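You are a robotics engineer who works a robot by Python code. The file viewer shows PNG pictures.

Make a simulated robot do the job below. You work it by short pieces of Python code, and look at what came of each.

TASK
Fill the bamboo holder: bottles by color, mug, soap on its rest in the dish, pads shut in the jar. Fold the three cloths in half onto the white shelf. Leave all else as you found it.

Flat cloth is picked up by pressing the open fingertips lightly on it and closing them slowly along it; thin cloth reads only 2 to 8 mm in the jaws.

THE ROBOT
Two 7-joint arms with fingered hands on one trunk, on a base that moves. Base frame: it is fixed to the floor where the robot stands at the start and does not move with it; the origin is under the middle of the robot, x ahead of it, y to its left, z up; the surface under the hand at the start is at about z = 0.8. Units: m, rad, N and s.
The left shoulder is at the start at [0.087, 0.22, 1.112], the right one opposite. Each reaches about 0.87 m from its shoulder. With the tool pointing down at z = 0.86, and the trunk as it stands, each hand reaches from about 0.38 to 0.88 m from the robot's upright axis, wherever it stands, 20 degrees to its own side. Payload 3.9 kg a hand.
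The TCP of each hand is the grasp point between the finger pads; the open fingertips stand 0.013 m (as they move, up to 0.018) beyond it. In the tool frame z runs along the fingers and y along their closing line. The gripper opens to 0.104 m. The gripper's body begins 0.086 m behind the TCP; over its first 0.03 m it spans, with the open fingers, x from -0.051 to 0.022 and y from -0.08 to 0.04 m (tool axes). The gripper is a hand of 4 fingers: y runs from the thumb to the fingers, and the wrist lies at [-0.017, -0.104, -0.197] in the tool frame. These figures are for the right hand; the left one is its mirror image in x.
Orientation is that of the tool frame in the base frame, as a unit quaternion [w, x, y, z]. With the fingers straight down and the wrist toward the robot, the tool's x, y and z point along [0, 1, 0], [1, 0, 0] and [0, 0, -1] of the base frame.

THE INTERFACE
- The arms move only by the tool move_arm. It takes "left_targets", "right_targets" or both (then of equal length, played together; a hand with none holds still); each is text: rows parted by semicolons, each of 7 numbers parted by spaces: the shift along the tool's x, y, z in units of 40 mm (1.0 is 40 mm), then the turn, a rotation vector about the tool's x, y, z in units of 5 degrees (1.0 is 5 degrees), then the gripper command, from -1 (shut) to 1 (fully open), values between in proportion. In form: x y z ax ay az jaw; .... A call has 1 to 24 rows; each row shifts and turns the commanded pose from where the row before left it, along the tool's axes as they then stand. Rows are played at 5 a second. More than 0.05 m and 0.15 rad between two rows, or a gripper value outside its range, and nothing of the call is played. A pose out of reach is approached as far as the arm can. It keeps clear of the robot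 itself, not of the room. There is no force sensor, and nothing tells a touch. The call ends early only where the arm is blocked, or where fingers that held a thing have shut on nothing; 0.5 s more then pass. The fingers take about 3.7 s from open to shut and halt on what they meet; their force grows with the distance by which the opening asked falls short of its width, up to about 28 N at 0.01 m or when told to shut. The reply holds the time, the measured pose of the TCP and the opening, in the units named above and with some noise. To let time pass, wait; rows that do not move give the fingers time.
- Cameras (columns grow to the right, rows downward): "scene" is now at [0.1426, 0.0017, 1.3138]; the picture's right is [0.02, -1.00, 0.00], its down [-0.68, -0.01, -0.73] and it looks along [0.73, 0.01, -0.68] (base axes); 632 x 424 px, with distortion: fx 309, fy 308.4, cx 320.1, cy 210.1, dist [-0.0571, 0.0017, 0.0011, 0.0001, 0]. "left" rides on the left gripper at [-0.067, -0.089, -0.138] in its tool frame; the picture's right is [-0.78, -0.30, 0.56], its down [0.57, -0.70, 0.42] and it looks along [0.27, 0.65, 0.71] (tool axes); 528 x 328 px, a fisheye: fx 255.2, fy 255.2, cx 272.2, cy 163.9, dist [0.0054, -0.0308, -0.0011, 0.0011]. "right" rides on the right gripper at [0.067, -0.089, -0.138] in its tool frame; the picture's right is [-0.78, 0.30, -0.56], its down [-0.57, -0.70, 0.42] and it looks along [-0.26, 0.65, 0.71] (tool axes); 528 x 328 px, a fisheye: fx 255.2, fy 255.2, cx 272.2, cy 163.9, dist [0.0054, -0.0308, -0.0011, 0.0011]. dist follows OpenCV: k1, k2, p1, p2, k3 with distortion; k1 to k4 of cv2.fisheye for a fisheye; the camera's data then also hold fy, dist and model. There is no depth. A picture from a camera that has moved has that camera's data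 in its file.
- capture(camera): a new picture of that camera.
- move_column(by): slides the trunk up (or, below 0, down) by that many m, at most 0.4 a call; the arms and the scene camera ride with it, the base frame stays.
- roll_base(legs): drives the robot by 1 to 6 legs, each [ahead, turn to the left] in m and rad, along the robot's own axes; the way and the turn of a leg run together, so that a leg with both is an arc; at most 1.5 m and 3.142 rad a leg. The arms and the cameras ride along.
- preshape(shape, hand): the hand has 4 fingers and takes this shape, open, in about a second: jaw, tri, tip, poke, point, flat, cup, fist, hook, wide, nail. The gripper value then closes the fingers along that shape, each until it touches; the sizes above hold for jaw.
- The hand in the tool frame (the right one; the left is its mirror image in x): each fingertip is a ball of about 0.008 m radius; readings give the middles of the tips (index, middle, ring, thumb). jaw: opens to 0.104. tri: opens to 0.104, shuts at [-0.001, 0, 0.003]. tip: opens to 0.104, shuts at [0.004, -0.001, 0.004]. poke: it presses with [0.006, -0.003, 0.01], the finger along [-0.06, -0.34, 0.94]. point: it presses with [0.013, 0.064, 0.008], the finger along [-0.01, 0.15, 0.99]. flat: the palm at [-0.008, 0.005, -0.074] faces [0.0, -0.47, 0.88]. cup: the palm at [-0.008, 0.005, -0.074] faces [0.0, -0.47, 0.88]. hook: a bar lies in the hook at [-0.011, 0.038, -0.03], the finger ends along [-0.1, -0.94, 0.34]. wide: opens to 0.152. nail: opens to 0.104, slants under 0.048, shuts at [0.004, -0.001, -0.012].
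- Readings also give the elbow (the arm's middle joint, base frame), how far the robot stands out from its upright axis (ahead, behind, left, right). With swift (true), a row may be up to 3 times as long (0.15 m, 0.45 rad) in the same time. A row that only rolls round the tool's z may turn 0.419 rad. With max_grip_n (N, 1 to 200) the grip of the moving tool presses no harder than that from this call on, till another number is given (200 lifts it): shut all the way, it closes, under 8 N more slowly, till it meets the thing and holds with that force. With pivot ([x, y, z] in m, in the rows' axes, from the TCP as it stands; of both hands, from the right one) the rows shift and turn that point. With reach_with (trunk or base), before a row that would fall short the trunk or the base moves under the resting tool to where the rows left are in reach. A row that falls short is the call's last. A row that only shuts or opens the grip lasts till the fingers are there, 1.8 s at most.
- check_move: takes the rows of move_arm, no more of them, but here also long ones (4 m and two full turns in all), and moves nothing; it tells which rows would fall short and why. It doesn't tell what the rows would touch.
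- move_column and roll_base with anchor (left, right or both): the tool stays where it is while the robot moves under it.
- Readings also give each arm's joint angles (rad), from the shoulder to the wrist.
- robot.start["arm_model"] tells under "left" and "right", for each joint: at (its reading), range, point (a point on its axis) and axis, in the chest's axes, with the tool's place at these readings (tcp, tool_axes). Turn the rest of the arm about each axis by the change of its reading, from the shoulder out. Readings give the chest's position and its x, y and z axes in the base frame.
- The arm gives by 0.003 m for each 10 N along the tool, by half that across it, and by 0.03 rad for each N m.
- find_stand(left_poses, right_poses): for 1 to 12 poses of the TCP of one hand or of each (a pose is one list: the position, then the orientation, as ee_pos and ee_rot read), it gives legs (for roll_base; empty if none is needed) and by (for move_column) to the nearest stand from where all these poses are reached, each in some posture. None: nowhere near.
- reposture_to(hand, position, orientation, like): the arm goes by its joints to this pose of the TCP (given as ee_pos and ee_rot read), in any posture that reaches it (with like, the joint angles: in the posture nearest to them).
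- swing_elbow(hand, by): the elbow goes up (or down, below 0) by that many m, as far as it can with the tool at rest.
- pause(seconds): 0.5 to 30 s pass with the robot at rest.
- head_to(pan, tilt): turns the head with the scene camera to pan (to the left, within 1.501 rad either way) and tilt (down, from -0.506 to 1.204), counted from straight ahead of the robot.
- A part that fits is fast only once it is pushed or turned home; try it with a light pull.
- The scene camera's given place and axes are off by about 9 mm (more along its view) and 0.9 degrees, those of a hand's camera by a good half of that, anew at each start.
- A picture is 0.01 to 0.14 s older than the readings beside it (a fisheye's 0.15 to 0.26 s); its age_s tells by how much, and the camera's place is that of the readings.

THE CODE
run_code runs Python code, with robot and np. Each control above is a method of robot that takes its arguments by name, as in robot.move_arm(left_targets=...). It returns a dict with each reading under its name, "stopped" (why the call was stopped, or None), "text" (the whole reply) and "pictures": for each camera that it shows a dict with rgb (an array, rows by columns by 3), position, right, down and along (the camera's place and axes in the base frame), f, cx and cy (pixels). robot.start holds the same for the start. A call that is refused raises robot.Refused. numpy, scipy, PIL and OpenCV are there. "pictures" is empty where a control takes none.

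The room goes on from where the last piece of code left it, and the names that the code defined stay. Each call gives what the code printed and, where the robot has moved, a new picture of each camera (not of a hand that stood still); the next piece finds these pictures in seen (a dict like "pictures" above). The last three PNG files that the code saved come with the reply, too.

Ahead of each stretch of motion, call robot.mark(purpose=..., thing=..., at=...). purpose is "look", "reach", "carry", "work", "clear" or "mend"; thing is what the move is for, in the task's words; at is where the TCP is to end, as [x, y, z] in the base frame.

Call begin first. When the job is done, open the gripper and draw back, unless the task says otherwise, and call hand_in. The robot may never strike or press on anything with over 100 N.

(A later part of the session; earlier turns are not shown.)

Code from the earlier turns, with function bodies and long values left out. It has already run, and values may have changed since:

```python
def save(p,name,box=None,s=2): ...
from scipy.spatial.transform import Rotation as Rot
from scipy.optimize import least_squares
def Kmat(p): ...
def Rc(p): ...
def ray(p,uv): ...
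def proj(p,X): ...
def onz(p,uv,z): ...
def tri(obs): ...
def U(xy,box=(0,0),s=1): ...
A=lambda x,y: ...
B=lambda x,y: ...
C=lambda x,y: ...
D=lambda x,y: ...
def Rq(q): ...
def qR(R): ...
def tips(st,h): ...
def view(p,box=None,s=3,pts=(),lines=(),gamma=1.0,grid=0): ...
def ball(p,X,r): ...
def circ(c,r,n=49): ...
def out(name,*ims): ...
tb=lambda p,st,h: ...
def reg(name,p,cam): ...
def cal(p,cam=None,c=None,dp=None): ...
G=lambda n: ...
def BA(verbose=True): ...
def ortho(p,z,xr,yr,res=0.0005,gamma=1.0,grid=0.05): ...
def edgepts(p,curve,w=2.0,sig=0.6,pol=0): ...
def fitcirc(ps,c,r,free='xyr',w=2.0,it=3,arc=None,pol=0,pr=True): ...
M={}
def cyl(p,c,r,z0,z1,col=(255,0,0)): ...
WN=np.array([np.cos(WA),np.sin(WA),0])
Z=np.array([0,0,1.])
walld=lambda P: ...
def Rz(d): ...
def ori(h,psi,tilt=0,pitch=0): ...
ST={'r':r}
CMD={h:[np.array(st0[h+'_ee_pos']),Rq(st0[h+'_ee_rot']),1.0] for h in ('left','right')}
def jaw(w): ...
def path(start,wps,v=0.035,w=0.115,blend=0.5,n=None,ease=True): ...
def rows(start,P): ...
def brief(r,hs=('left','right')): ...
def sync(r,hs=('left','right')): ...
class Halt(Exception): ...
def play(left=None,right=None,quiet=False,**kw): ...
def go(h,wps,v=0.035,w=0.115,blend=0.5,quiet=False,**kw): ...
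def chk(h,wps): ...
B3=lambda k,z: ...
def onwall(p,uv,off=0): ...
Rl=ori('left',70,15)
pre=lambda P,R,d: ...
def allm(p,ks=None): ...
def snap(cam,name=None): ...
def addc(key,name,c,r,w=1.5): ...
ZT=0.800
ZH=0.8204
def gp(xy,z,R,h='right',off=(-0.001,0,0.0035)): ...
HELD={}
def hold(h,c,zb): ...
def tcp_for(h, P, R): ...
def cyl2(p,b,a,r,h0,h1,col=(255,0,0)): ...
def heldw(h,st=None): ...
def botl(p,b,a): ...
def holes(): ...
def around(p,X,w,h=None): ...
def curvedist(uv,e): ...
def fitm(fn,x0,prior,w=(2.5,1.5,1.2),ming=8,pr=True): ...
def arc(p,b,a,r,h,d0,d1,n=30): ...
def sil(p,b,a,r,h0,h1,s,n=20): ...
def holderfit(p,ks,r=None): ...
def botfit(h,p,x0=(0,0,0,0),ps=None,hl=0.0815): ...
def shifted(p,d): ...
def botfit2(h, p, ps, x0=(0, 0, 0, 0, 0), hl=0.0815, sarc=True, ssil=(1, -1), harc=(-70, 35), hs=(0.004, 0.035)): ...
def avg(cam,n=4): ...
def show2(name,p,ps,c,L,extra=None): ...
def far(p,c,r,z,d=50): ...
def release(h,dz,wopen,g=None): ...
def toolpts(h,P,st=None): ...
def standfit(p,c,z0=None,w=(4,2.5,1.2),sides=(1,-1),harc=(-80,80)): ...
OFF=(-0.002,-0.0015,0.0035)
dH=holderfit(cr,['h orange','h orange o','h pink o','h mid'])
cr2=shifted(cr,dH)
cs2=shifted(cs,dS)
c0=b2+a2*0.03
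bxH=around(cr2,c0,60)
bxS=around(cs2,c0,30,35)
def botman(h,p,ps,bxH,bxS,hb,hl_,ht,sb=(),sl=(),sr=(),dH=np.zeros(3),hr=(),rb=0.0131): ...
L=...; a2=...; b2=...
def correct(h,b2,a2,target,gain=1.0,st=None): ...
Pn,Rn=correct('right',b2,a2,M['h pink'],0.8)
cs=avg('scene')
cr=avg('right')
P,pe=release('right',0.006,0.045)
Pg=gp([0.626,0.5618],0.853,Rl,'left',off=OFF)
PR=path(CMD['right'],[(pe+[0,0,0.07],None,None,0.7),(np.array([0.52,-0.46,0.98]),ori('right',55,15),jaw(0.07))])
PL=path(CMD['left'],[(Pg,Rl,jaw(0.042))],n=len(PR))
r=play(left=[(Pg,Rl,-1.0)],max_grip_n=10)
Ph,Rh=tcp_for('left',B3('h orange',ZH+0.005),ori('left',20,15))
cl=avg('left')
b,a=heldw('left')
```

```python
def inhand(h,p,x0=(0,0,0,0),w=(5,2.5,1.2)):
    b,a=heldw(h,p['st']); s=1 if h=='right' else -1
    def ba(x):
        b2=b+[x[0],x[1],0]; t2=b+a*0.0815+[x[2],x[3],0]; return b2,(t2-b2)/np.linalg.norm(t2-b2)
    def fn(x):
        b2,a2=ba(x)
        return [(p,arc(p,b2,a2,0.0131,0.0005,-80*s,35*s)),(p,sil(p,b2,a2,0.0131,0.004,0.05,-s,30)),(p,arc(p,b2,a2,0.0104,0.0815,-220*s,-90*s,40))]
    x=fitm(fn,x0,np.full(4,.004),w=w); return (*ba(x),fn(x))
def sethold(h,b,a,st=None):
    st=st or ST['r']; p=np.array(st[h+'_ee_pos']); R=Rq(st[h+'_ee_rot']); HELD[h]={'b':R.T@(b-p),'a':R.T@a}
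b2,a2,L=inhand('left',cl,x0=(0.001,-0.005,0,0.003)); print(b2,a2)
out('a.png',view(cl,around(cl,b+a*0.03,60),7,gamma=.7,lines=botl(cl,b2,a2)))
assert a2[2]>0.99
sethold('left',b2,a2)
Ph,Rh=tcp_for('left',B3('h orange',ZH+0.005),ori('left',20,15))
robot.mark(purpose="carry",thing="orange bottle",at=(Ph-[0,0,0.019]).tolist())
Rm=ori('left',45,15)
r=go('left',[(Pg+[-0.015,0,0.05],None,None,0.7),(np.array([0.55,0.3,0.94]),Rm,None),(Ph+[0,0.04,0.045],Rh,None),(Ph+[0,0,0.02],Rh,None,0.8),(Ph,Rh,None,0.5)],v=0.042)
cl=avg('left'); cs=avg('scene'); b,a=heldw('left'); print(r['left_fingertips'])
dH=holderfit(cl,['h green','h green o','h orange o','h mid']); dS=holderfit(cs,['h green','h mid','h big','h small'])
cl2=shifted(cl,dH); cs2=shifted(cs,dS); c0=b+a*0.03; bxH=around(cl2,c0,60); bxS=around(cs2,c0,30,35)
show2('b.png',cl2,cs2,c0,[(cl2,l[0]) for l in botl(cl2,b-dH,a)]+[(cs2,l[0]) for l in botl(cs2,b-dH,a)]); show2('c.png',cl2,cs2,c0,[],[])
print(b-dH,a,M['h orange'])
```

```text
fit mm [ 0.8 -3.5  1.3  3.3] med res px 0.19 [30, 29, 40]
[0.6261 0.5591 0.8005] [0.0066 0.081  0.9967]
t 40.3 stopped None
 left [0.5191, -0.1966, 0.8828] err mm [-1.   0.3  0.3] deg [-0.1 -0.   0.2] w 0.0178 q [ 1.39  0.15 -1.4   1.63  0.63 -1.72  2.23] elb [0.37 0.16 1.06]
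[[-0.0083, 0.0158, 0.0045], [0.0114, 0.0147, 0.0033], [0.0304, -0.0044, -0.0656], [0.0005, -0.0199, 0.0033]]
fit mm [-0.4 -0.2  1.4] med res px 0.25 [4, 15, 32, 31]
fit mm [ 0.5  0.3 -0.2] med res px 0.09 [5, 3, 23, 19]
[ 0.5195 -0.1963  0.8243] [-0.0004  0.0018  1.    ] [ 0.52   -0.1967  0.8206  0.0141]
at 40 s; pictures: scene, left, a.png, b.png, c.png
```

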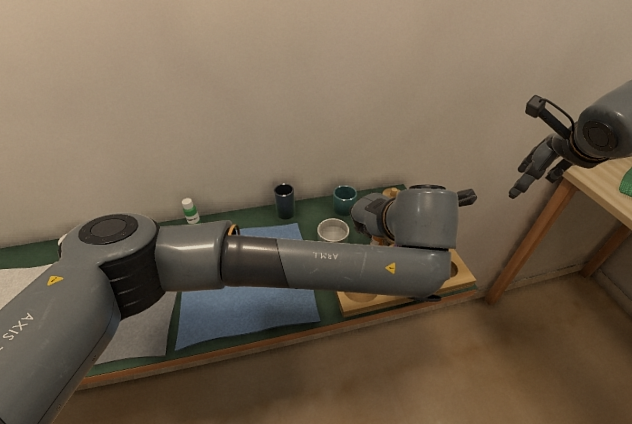

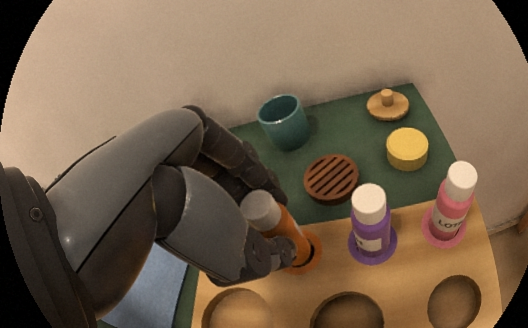

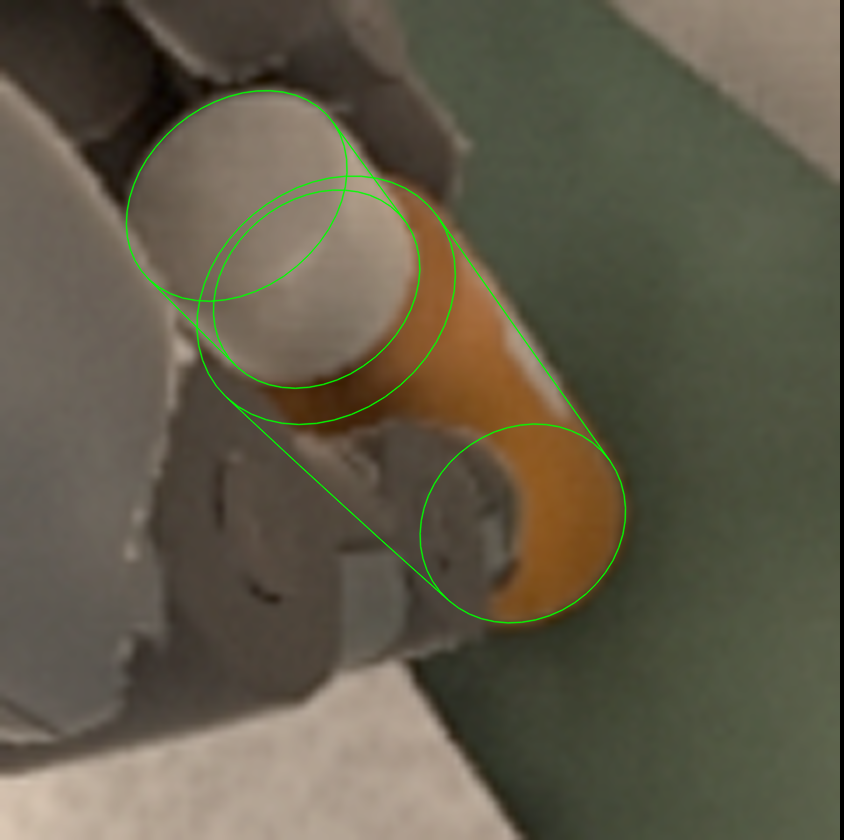

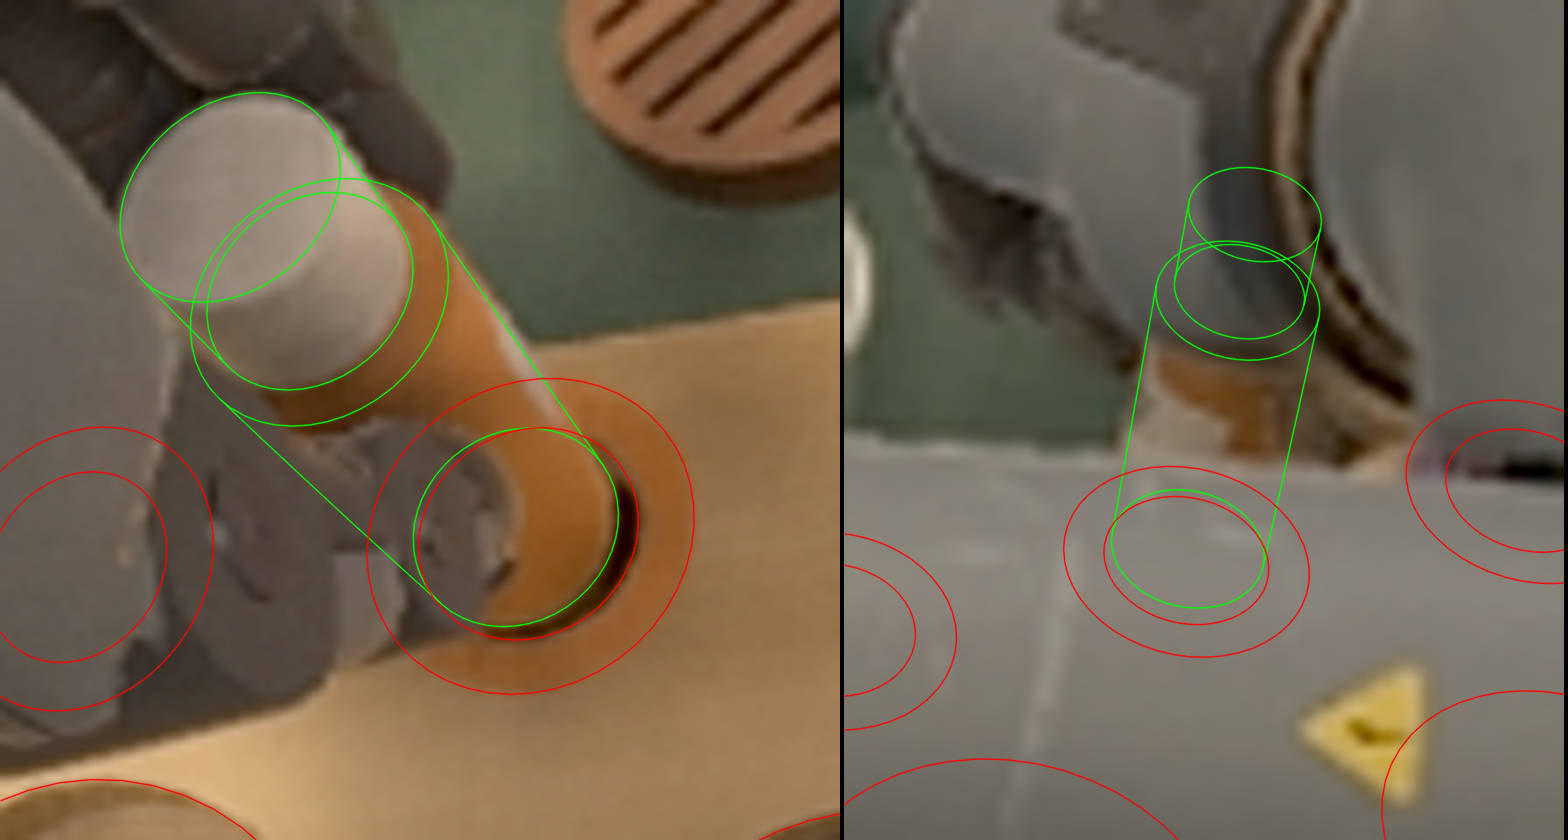

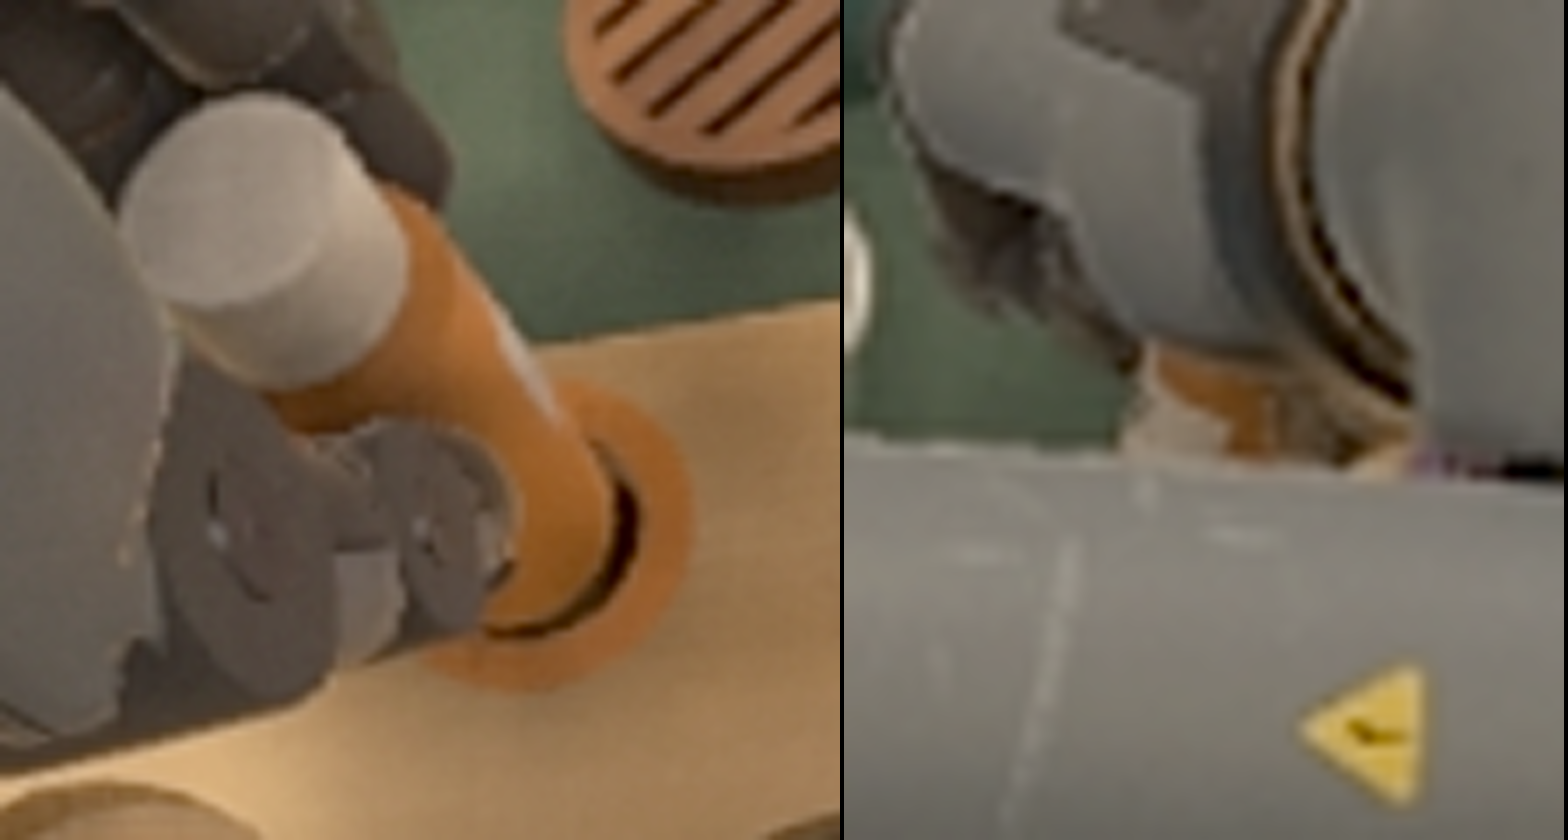

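```python
Pn=CMD['left'][0]+[0.0002,-0.0007,0]; Rn=CMD['left'][1]
r=play(left=[(Pn-[0,0,d],Rn,-1) for d in (0.001,0.004,0.008,0.013,0.017,0.018)])
cl=avg('left'); b,a=heldw('left')
out('a.png',view(cl,around(cl,b+a*0.03,60),7,gamma=.7,lines=botl(cl,b,a)))
```

```text
t 41.7 stopped None
 left [0.5198, -0.1977, 0.8657] err mm [-0.5 -0.1  1.2] deg [-0.3 -0.1  0.1] w 0.0178 q [ 1.37  0.14 -1.43  1.61  0.6  -1.7   2.24] elb [0.37 0.16 1.05]
at 42 s; pictures: scene, left, a.png
```

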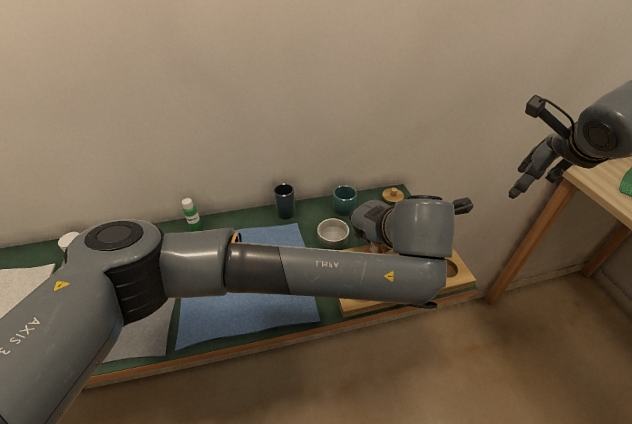

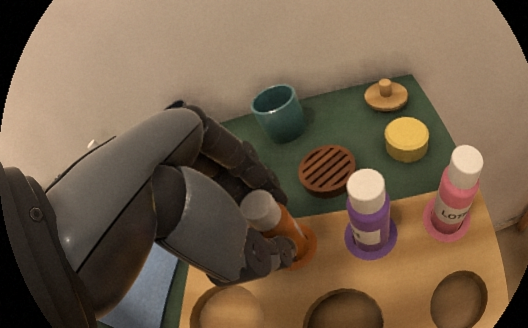

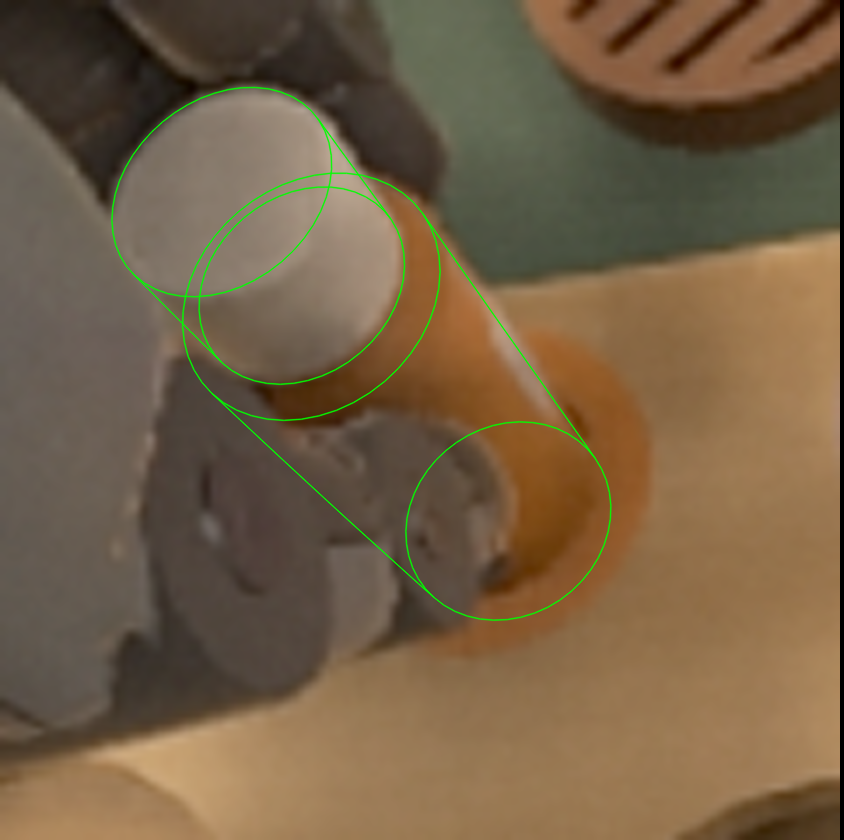

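```python
pe=CMD['left'][0]
robot.mark(purpose="clear",thing="orange bottle",at=(pe+[0,0,0.07]).tolist())
r=play(left=[(pe,Rn,jaw(0.044))],quiet=True)
Rl=ori('left',75,15)
Pg=gp(M['green'],0.853,Rl,'left',off=OFF)
robot.mark(purpose="reach",thing="green bottle",at=Pg.tolist())
r=go('left',[(pe+[0,0,0.07],None,None,0.7),(pre(Pg,Rl,0.06)+[-0.04,-0.04,0.02],Rl,jaw(0.05)),(pre(Pg,Rl,0.055),Rl,None)],v=0.04)
cl=avg('left')
bg,L=standfit(cl,M['green'][:2]); print(bg)
out('a.png',view(cl,around(cl,bg+[0,0,.05],70),6,gamma=.7,lines=[l[1] for l in L]+tb(cl,ST['r'],'left')))
```

```text
t 46.6 stopped None
 left [0.66, 0.1902, 0.91] err mm [-0.7  1.1 -0. ] deg [-0.1  0.   0. ] w 0.0492 q [ 1.37  0.89 -1.37  1.7   0.98 -1.79  2.54] elb [0.34 0.36 1.12]
fit mm [0.6 1.7 1.1 0.3 0.7] med res px 0.17 [29, 51, 30, 26]
[0.6741 0.187  0.8   ]
at 47 s; pictures: scene, left, a.png
```

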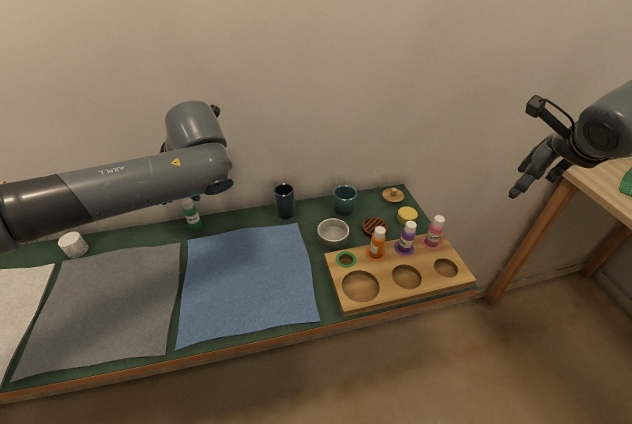

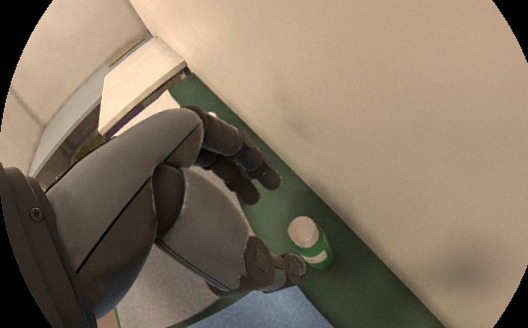

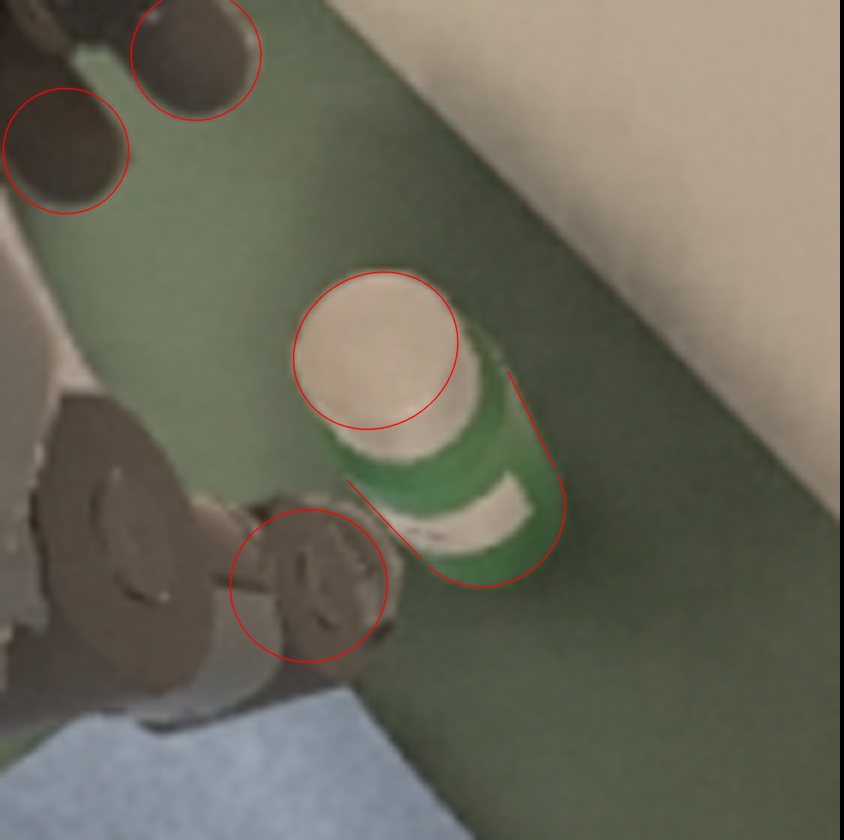

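```python
Pg=gp(bg,0.853,Rl,'left',off=(-0.0015,0,0.0035))
robot.mark(purpose="reach",thing="green bottle",at=Pg.tolist())
go('left',[(Pg,Rl,jaw(0.042))],v=0.02,quiet=True)
r=play(left=[(Pg,Rl,-1.0)],max_grip_n=10); print(r['left_fingertips'])
assert 0.014<r['left_gripper_width']<0.028
hold('left',bg,ZT)
cl=avg('left'); b2,a2,L=inhand('left',cl,x0=(0,-0.002,0,0.001)); print(b2,a2)
out('a.png',view(cl,around(cl,b2+a2*0.03,60),7,gamma=.7,lines=botl(cl,b2,a2)))
assert a2[2]>0.99
sethold('left',b2,a2)
Ph,Rh=tcp_for('left',B3('h green',ZH+0.006),ori('left',20,15))
robot.mark(purpose="carry",thing="green bottle",at=(Ph-[0,0,0.019]).tolist())
r=go('left',[(Pg+[-0.02,0,0.05],None,None,0.7),(Ph+[0,0.04,0.04],Rh,None),(Ph+[0,0,0.02],Rh,None,0.8),(Ph,Rh,None,0.5)],v=0.042)
cl=avg('left'); cs=avg('scene'); b,a=heldw('left'); print(r['left_fingertips'])
dH=holderfit(cl,['h green o','h big','h mid','h small','h orange o'])
cl2=shifted(cl,dH); cs2=cs; c0=b+a*0.03; bxH=around(cl2,c0,60); bxS=around(cs2,c0,30,35)
show2('b.png',cl2,cs2,c0,[(cl2,l[0]) for l in botl(cl2,b-dH,a)]+[(cs2,l[0]) for l in botl(cs2,b-dH,a)]); show2('c.png',cl2,cs2,c0,[],[])
print(b-dH,a,M['h green'])
```

```text
t 49.7 stopped None
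 left [0.6742, 0.1874, 0.8565] err mm [-0.4  0.5 -0.3] deg [-0.1 -0.1  0. ] w 0.0192 q [ 1.31  0.81 -1.42  1.59  0.9  -1.71  2.56] elb [0.35 0.35 1.09]
[[-0.0088, 0.0168, 0.0045], [0.0108, 0.0164, 0.0043], [0.0296, -0.0068, -0.0598], [-0.0002, -0.0182, 0.0022]]
fit mm [ 0.1 -1.9  0.3  4.2] med res px 0.20 [30, 30, 40]
[0.6739 0.1855 0.7997] [-0.0001  0.0763  0.9971]
t 52.9 stopped None
 left [0.5125, -0.1348, 0.8827] err mm [-0.5  0.1 -0.4] deg [ 0.  -0.1  0.2] w 0.0189 q [ 1.51  0.4  -1.52  1.9   0.76 -1.65  2.37] elb [0.38 0.22 1.11]
[[-0.0088, 0.0168, 0.0045], [0.0108, 0.0164, 0.0043], [0.0306, -0.0051, -0.0641], [-0.0002, -0.0182, 0.0022]]
fit mm [ 0.1 -0.3 -2.1] med res px 0.26 [32, 31, 37, 31, 36]
[ 0.5144 -0.1328  0.8281] [-0.0025 -0.0005  1.    ] [ 0.5148 -0.1333  0.8205  0.0141]
at 53 s; pictures: scene, left, a.png, b.png, c.png
```

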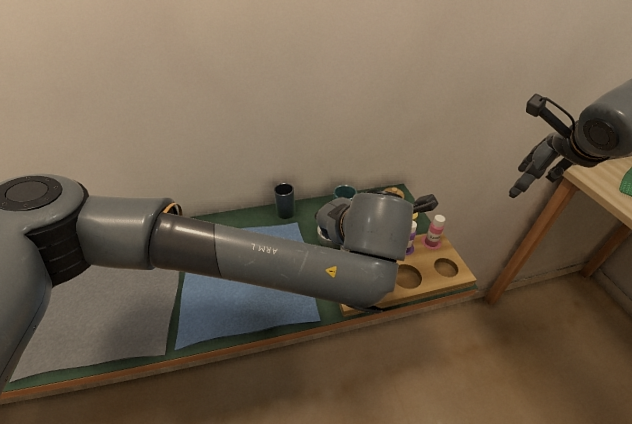

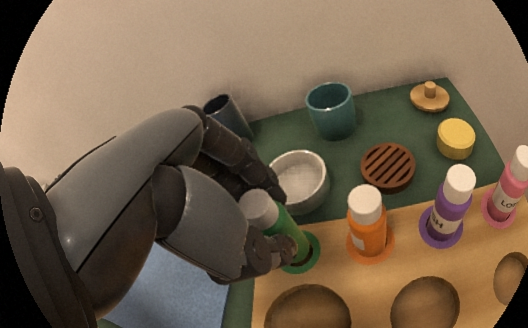

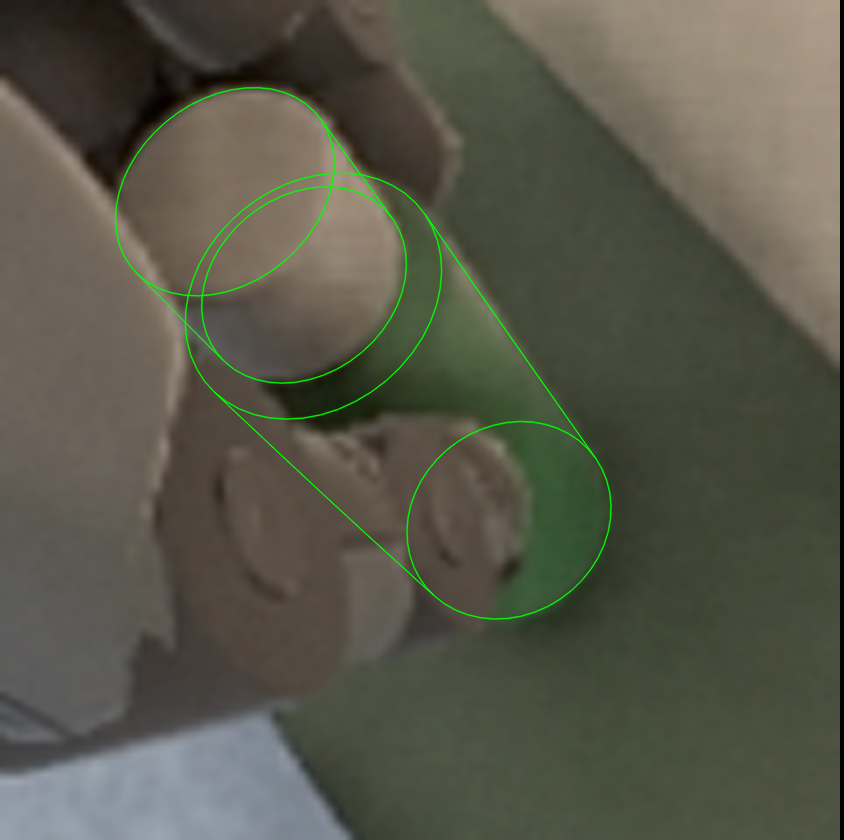

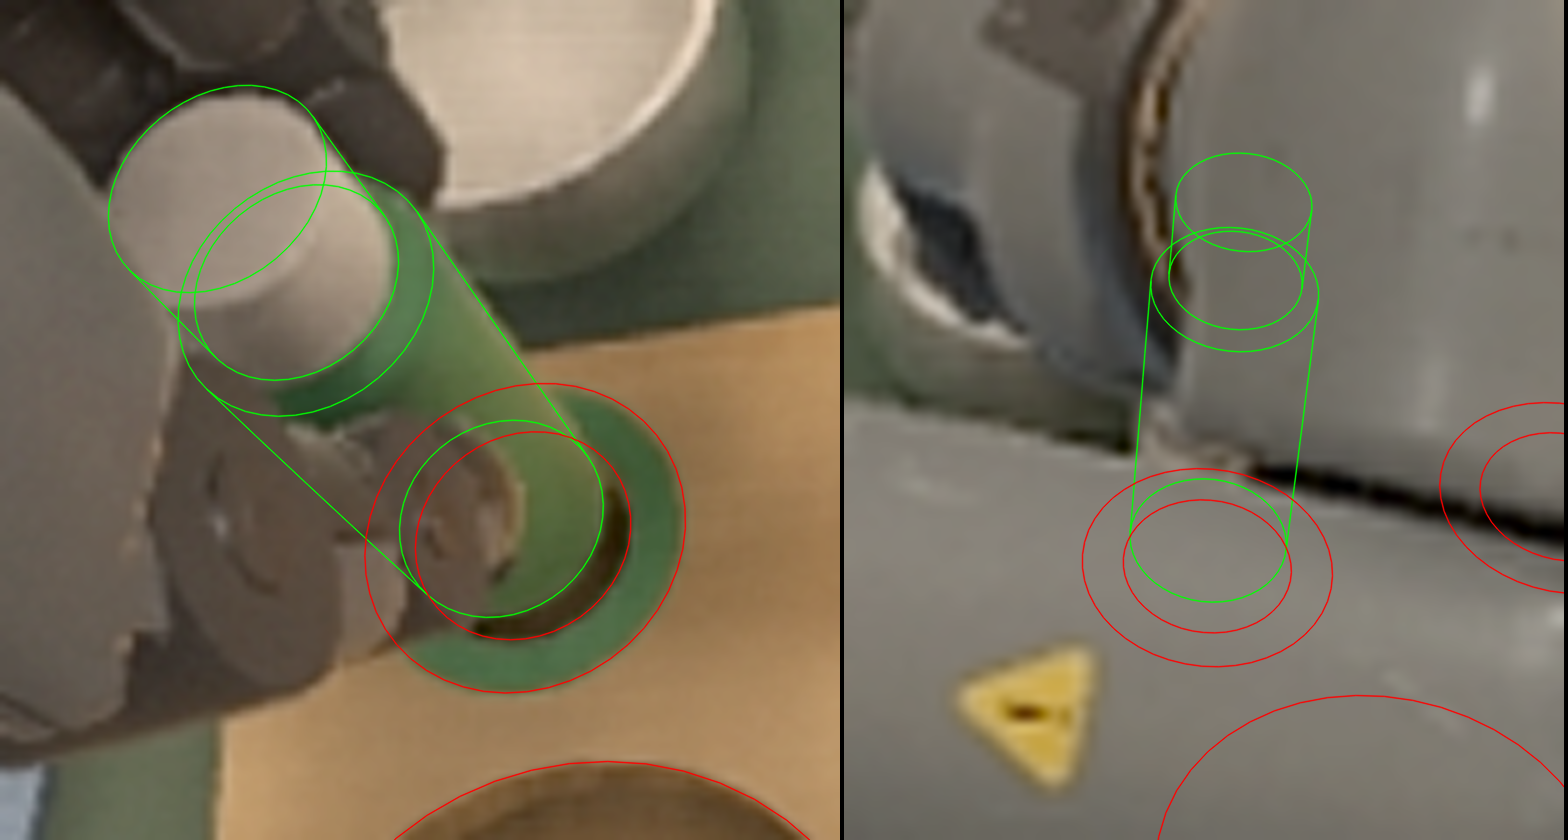

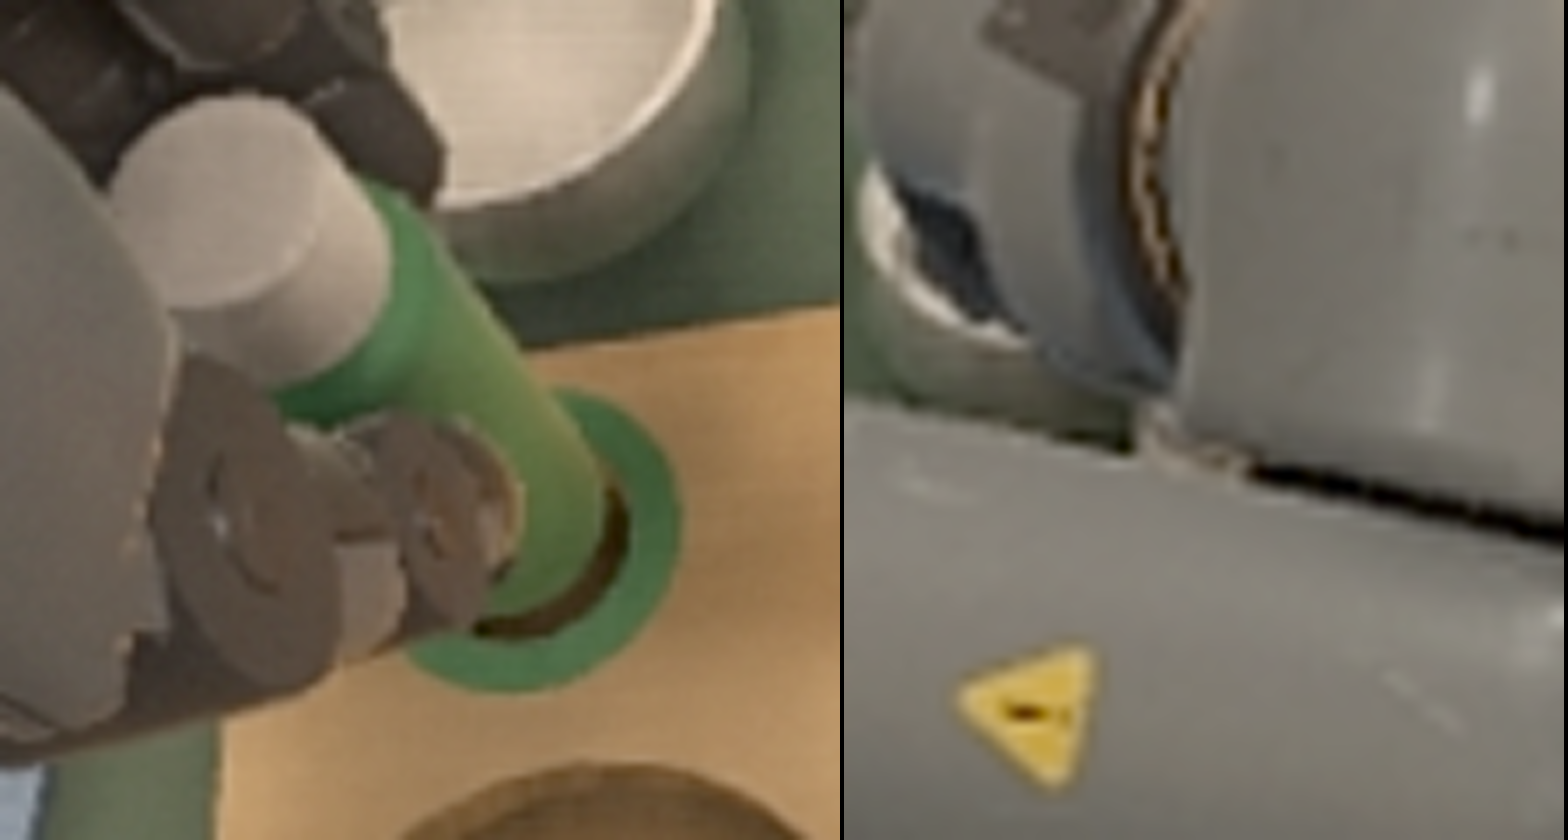

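```python
Pn=CMD['left'][0]+[0.0002,-0.0004,0]; Rn=CMD['left'][1]
r=play(left=[(Pn-[0,0,d],Rn,-1) for d in (0.002,0.005,0.009,0.014,0.019,0.0205)])
cl=avg('left'); b,a=heldw('left')
out('a.png',view(cl,around(cl,b+a*0.03,60),7,gamma=.7,lines=botl(cl,b,a)))
```

```text
t 54.6 stopped None
 left [0.5135, -0.1349, 0.864] err mm [0.3 0.4 1.4] deg [-0.  -0.2  0.3] w 0.0189 q [ 1.48  0.39 -1.56  1.88  0.72 -1.63  2.39] elb [0.38 0.22 1.1 ]
at 55 s; pictures: scene, left, a.png
```

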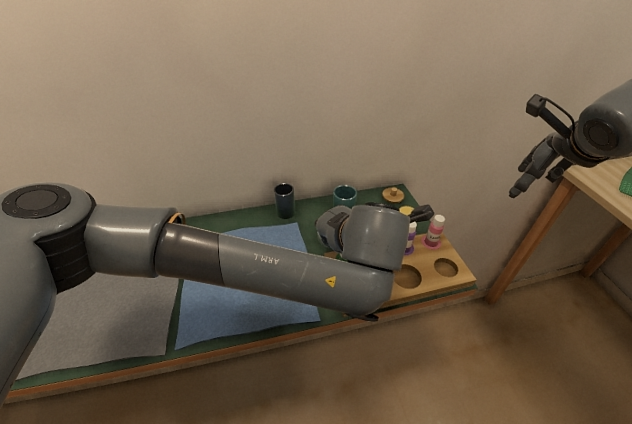

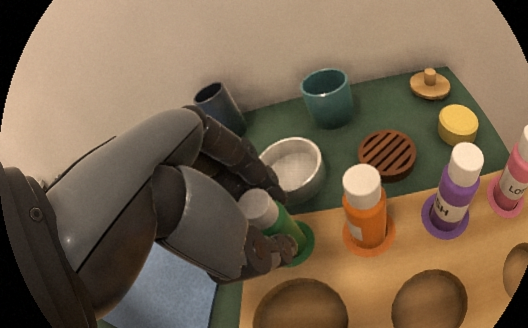

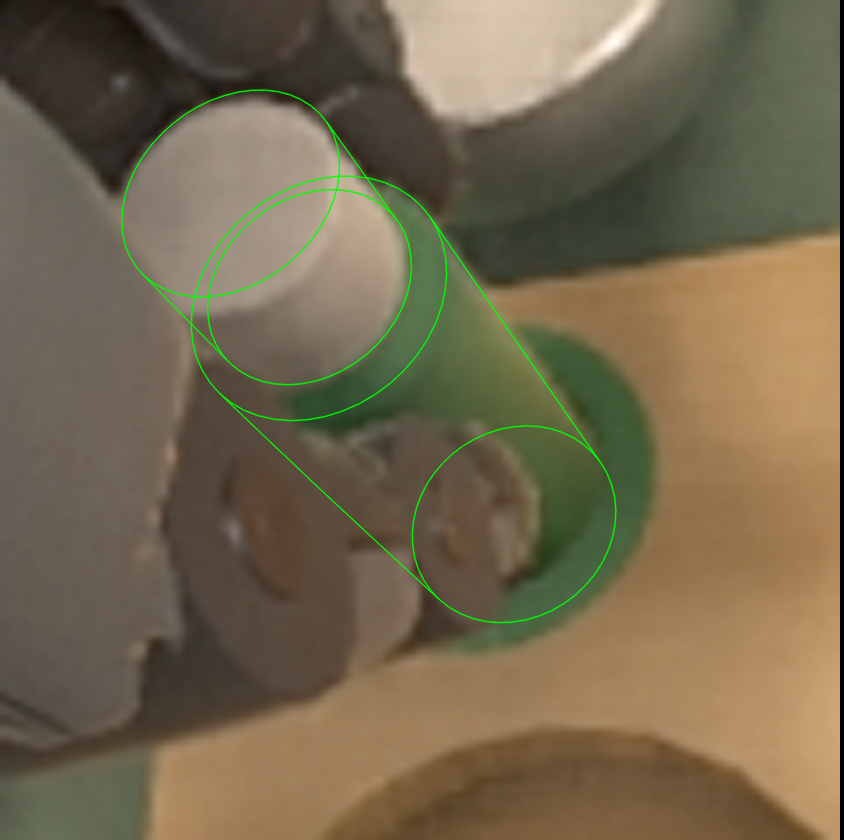

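```python
pe=CMD['left'][0]
robot.mark(purpose="clear",thing="green bottle",at=(pe+[0,0,0.07]).tolist())
r=play(left=[(pe,Rn,jaw(0.044))],quiet=True)
Rpad=ori('left',72,10); Rm=ori('right',80,15)
Ppad=gp(M['pads'],0.832,Rpad,'left')
Pg=gp(M['mug'],0.857,Rm)
robot.mark(purpose="reach",thing="mug",at=Pg.tolist())
PL=path(CMD['left'],[(pe+[0,0,0.07],None,None,0.8),(pre(Ppad,Rpad,0.07)+[-0.045,-0.05,0.02],Rpad,jaw(0.066)),(pre(Ppad,Rpad,0.06)-0.01*WN,Rpad,None)],v=0.044)
PR=[tuple(CMD['right'])]*5+path(CMD['right'],[(pre(Pg,Rm,0.06)+[-0.04,-0.05,0.03],Rm,jaw(0.068)),(pre(Pg,Rm,0.05),Rm,None)],v=0.04)
print(len(PL),len(PR))
r=play(left=PL,right=PR)
cr=avg('right'); cl=avg('left'); cs=avg('scene')
def cupl(p,c,r,h,z0=None): return cyl2(p,np.array([c[0],c[1],ZT if z0 is None else z0]),Z,r,0,h)
out('a.png',view(cr,around(cr,B3('mug',0.85),70),6,gamma=.6,lines=cupl(cr,M['mug'],0.022,0.0737)+tb(cr,ST['r'],'right')),view(cl,around(cl,B3('pads',0.83),70),6,gamma=.9,lines=cupl(cl,M['pads'],0.0216,0.038)))
```

```text
17 18
t 60.1 stopped None
 left [0.6208, 0.4444, 0.8941] err mm [-0.1  1.  -0.6] deg [ 0.1 -0.2 -0. ] w 0.0662 q [ 1.19  1.46 -1.38  1.8   0.97 -1.42  2.14] elb [0.22 0.48 1.15]
 right [0.6796, -0.0274, 0.909] err mm [-0.2  0.2  0.1] deg [-0.   0.3 -0.1] w 0.0696 q [ 1.62  0.4  -1.38  0.95 -2.12  1.71 -0.92] elb [ 0.38 -0.21  1.14]
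at 60 s; pictures: scene, right, left, a.png
```

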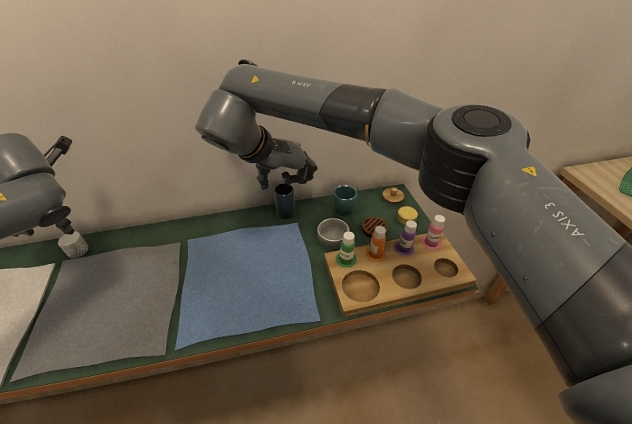

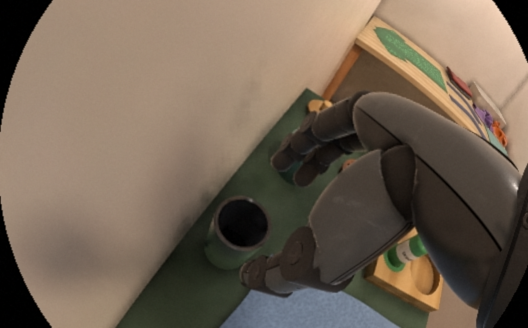

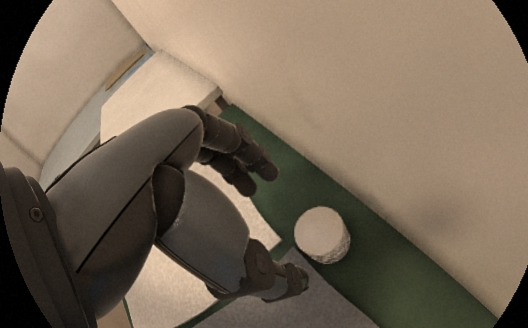

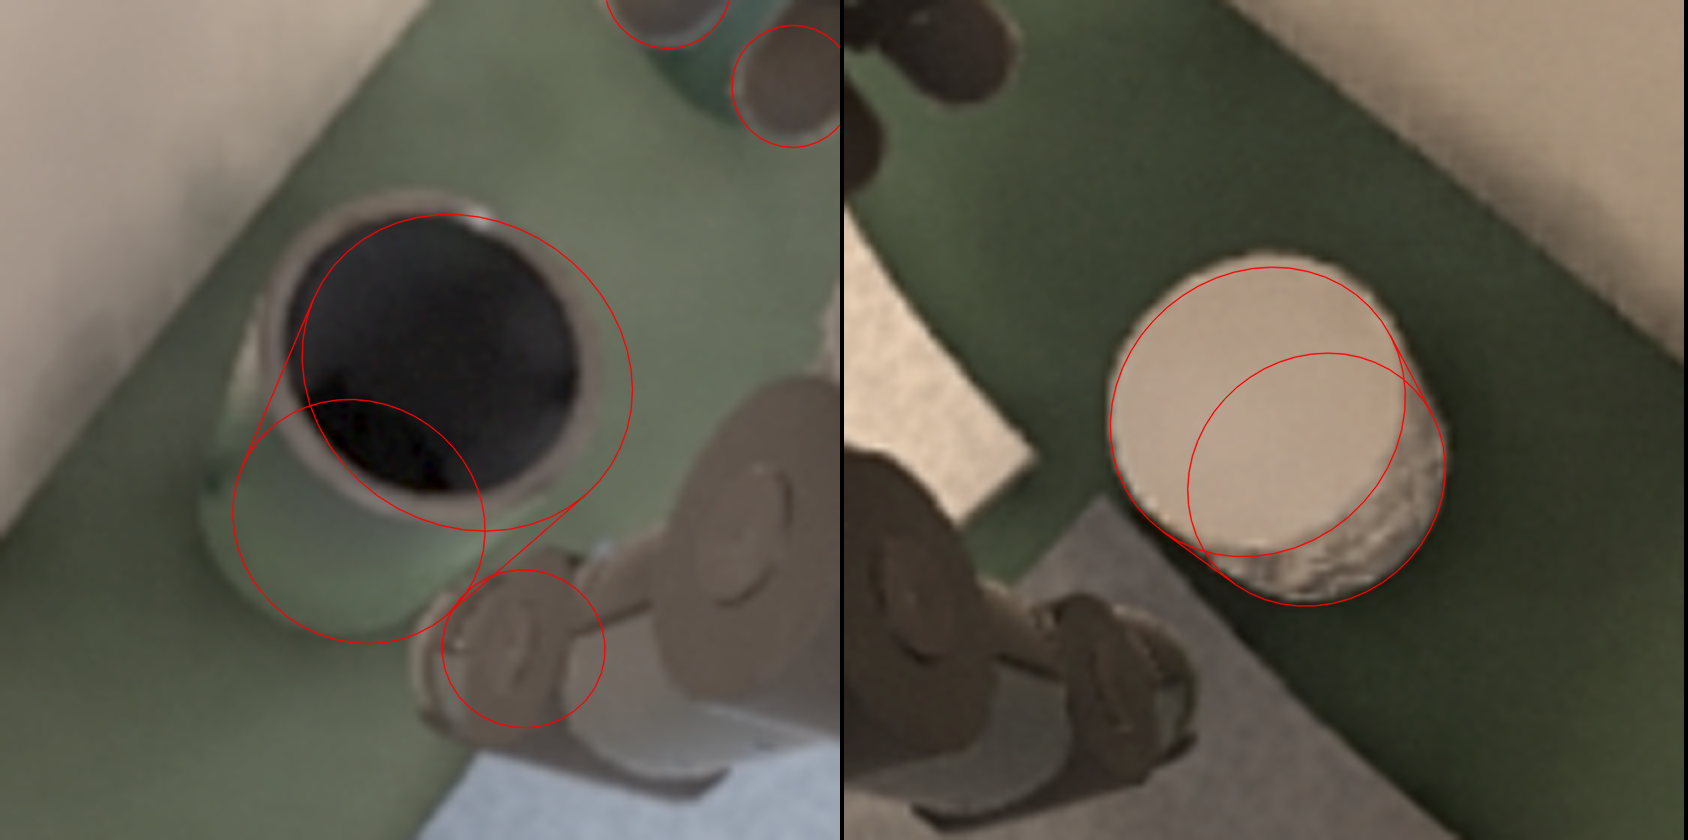

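```python
bx=around(cr,B3('mug',0.85),70)
c=onz(cr,U((431,352),bx,6),0.8737)
xm=fitcirc([cr],c,0.0198,'xyr',w=2.0)
xo_=fitcirc([cr],xm[:3],0.0226,'r',w=1.0)
Pg=gp(xm,0.857,Rm,off=(-0.001,0,0.0035))
robot.mark(purpose="reach",thing="mug",at=Pg.tolist())
go('right',[(Pg,Rm,jaw(0.062))],v=0.02,quiet=True)
r=play(right=[(Pg,Rm,-1.0)],max_grip_n=14); print(r['right_fingertips'])
hold('right',xm,ZT)
cr=avg('right'); cs=avg('scene'); b,a=heldw('right')
def cuph(p,b,a,r,ri,h): return cyl2(p,b,a,r,0,h,(0,255,0))+[(arc(p,b,a,ri,h,0,360,60),(0,255,0))]
out('a.png',view(cr,around(cr,b+a*0.04,75),6,gamma=.6,lines=cuph(cr,b,a,0.022,0.0195,0.0737)),view(cs,around(cs,b+a*0.04,30,35),12,gamma=.6))
```

```text
[ 0.6972 -0.0228  0.8737  0.0197] med res 0.03 n 73
[ 0.6972 -0.0228  0.8737  0.023 ] med res 0.21 n 62
t 63.2 stopped None
 right [0.6973, -0.0223, 0.8607] err mm [0.  0.5 0.1] deg [0.1 0.2 0.1] w 0.0359 q [ 1.56  0.3  -1.41  0.78 -2.15  1.61 -0.94] elb [ 0.38 -0.19  1.12]
[[0.0087, 0.0235, 0.0038], [-0.0112, 0.0268, 0.0038], [-0.0288, -0.0074, -0.0601], [0.0, -0.0291, 0.003]]
at 63 s; pictures: scene, right, a.png
```

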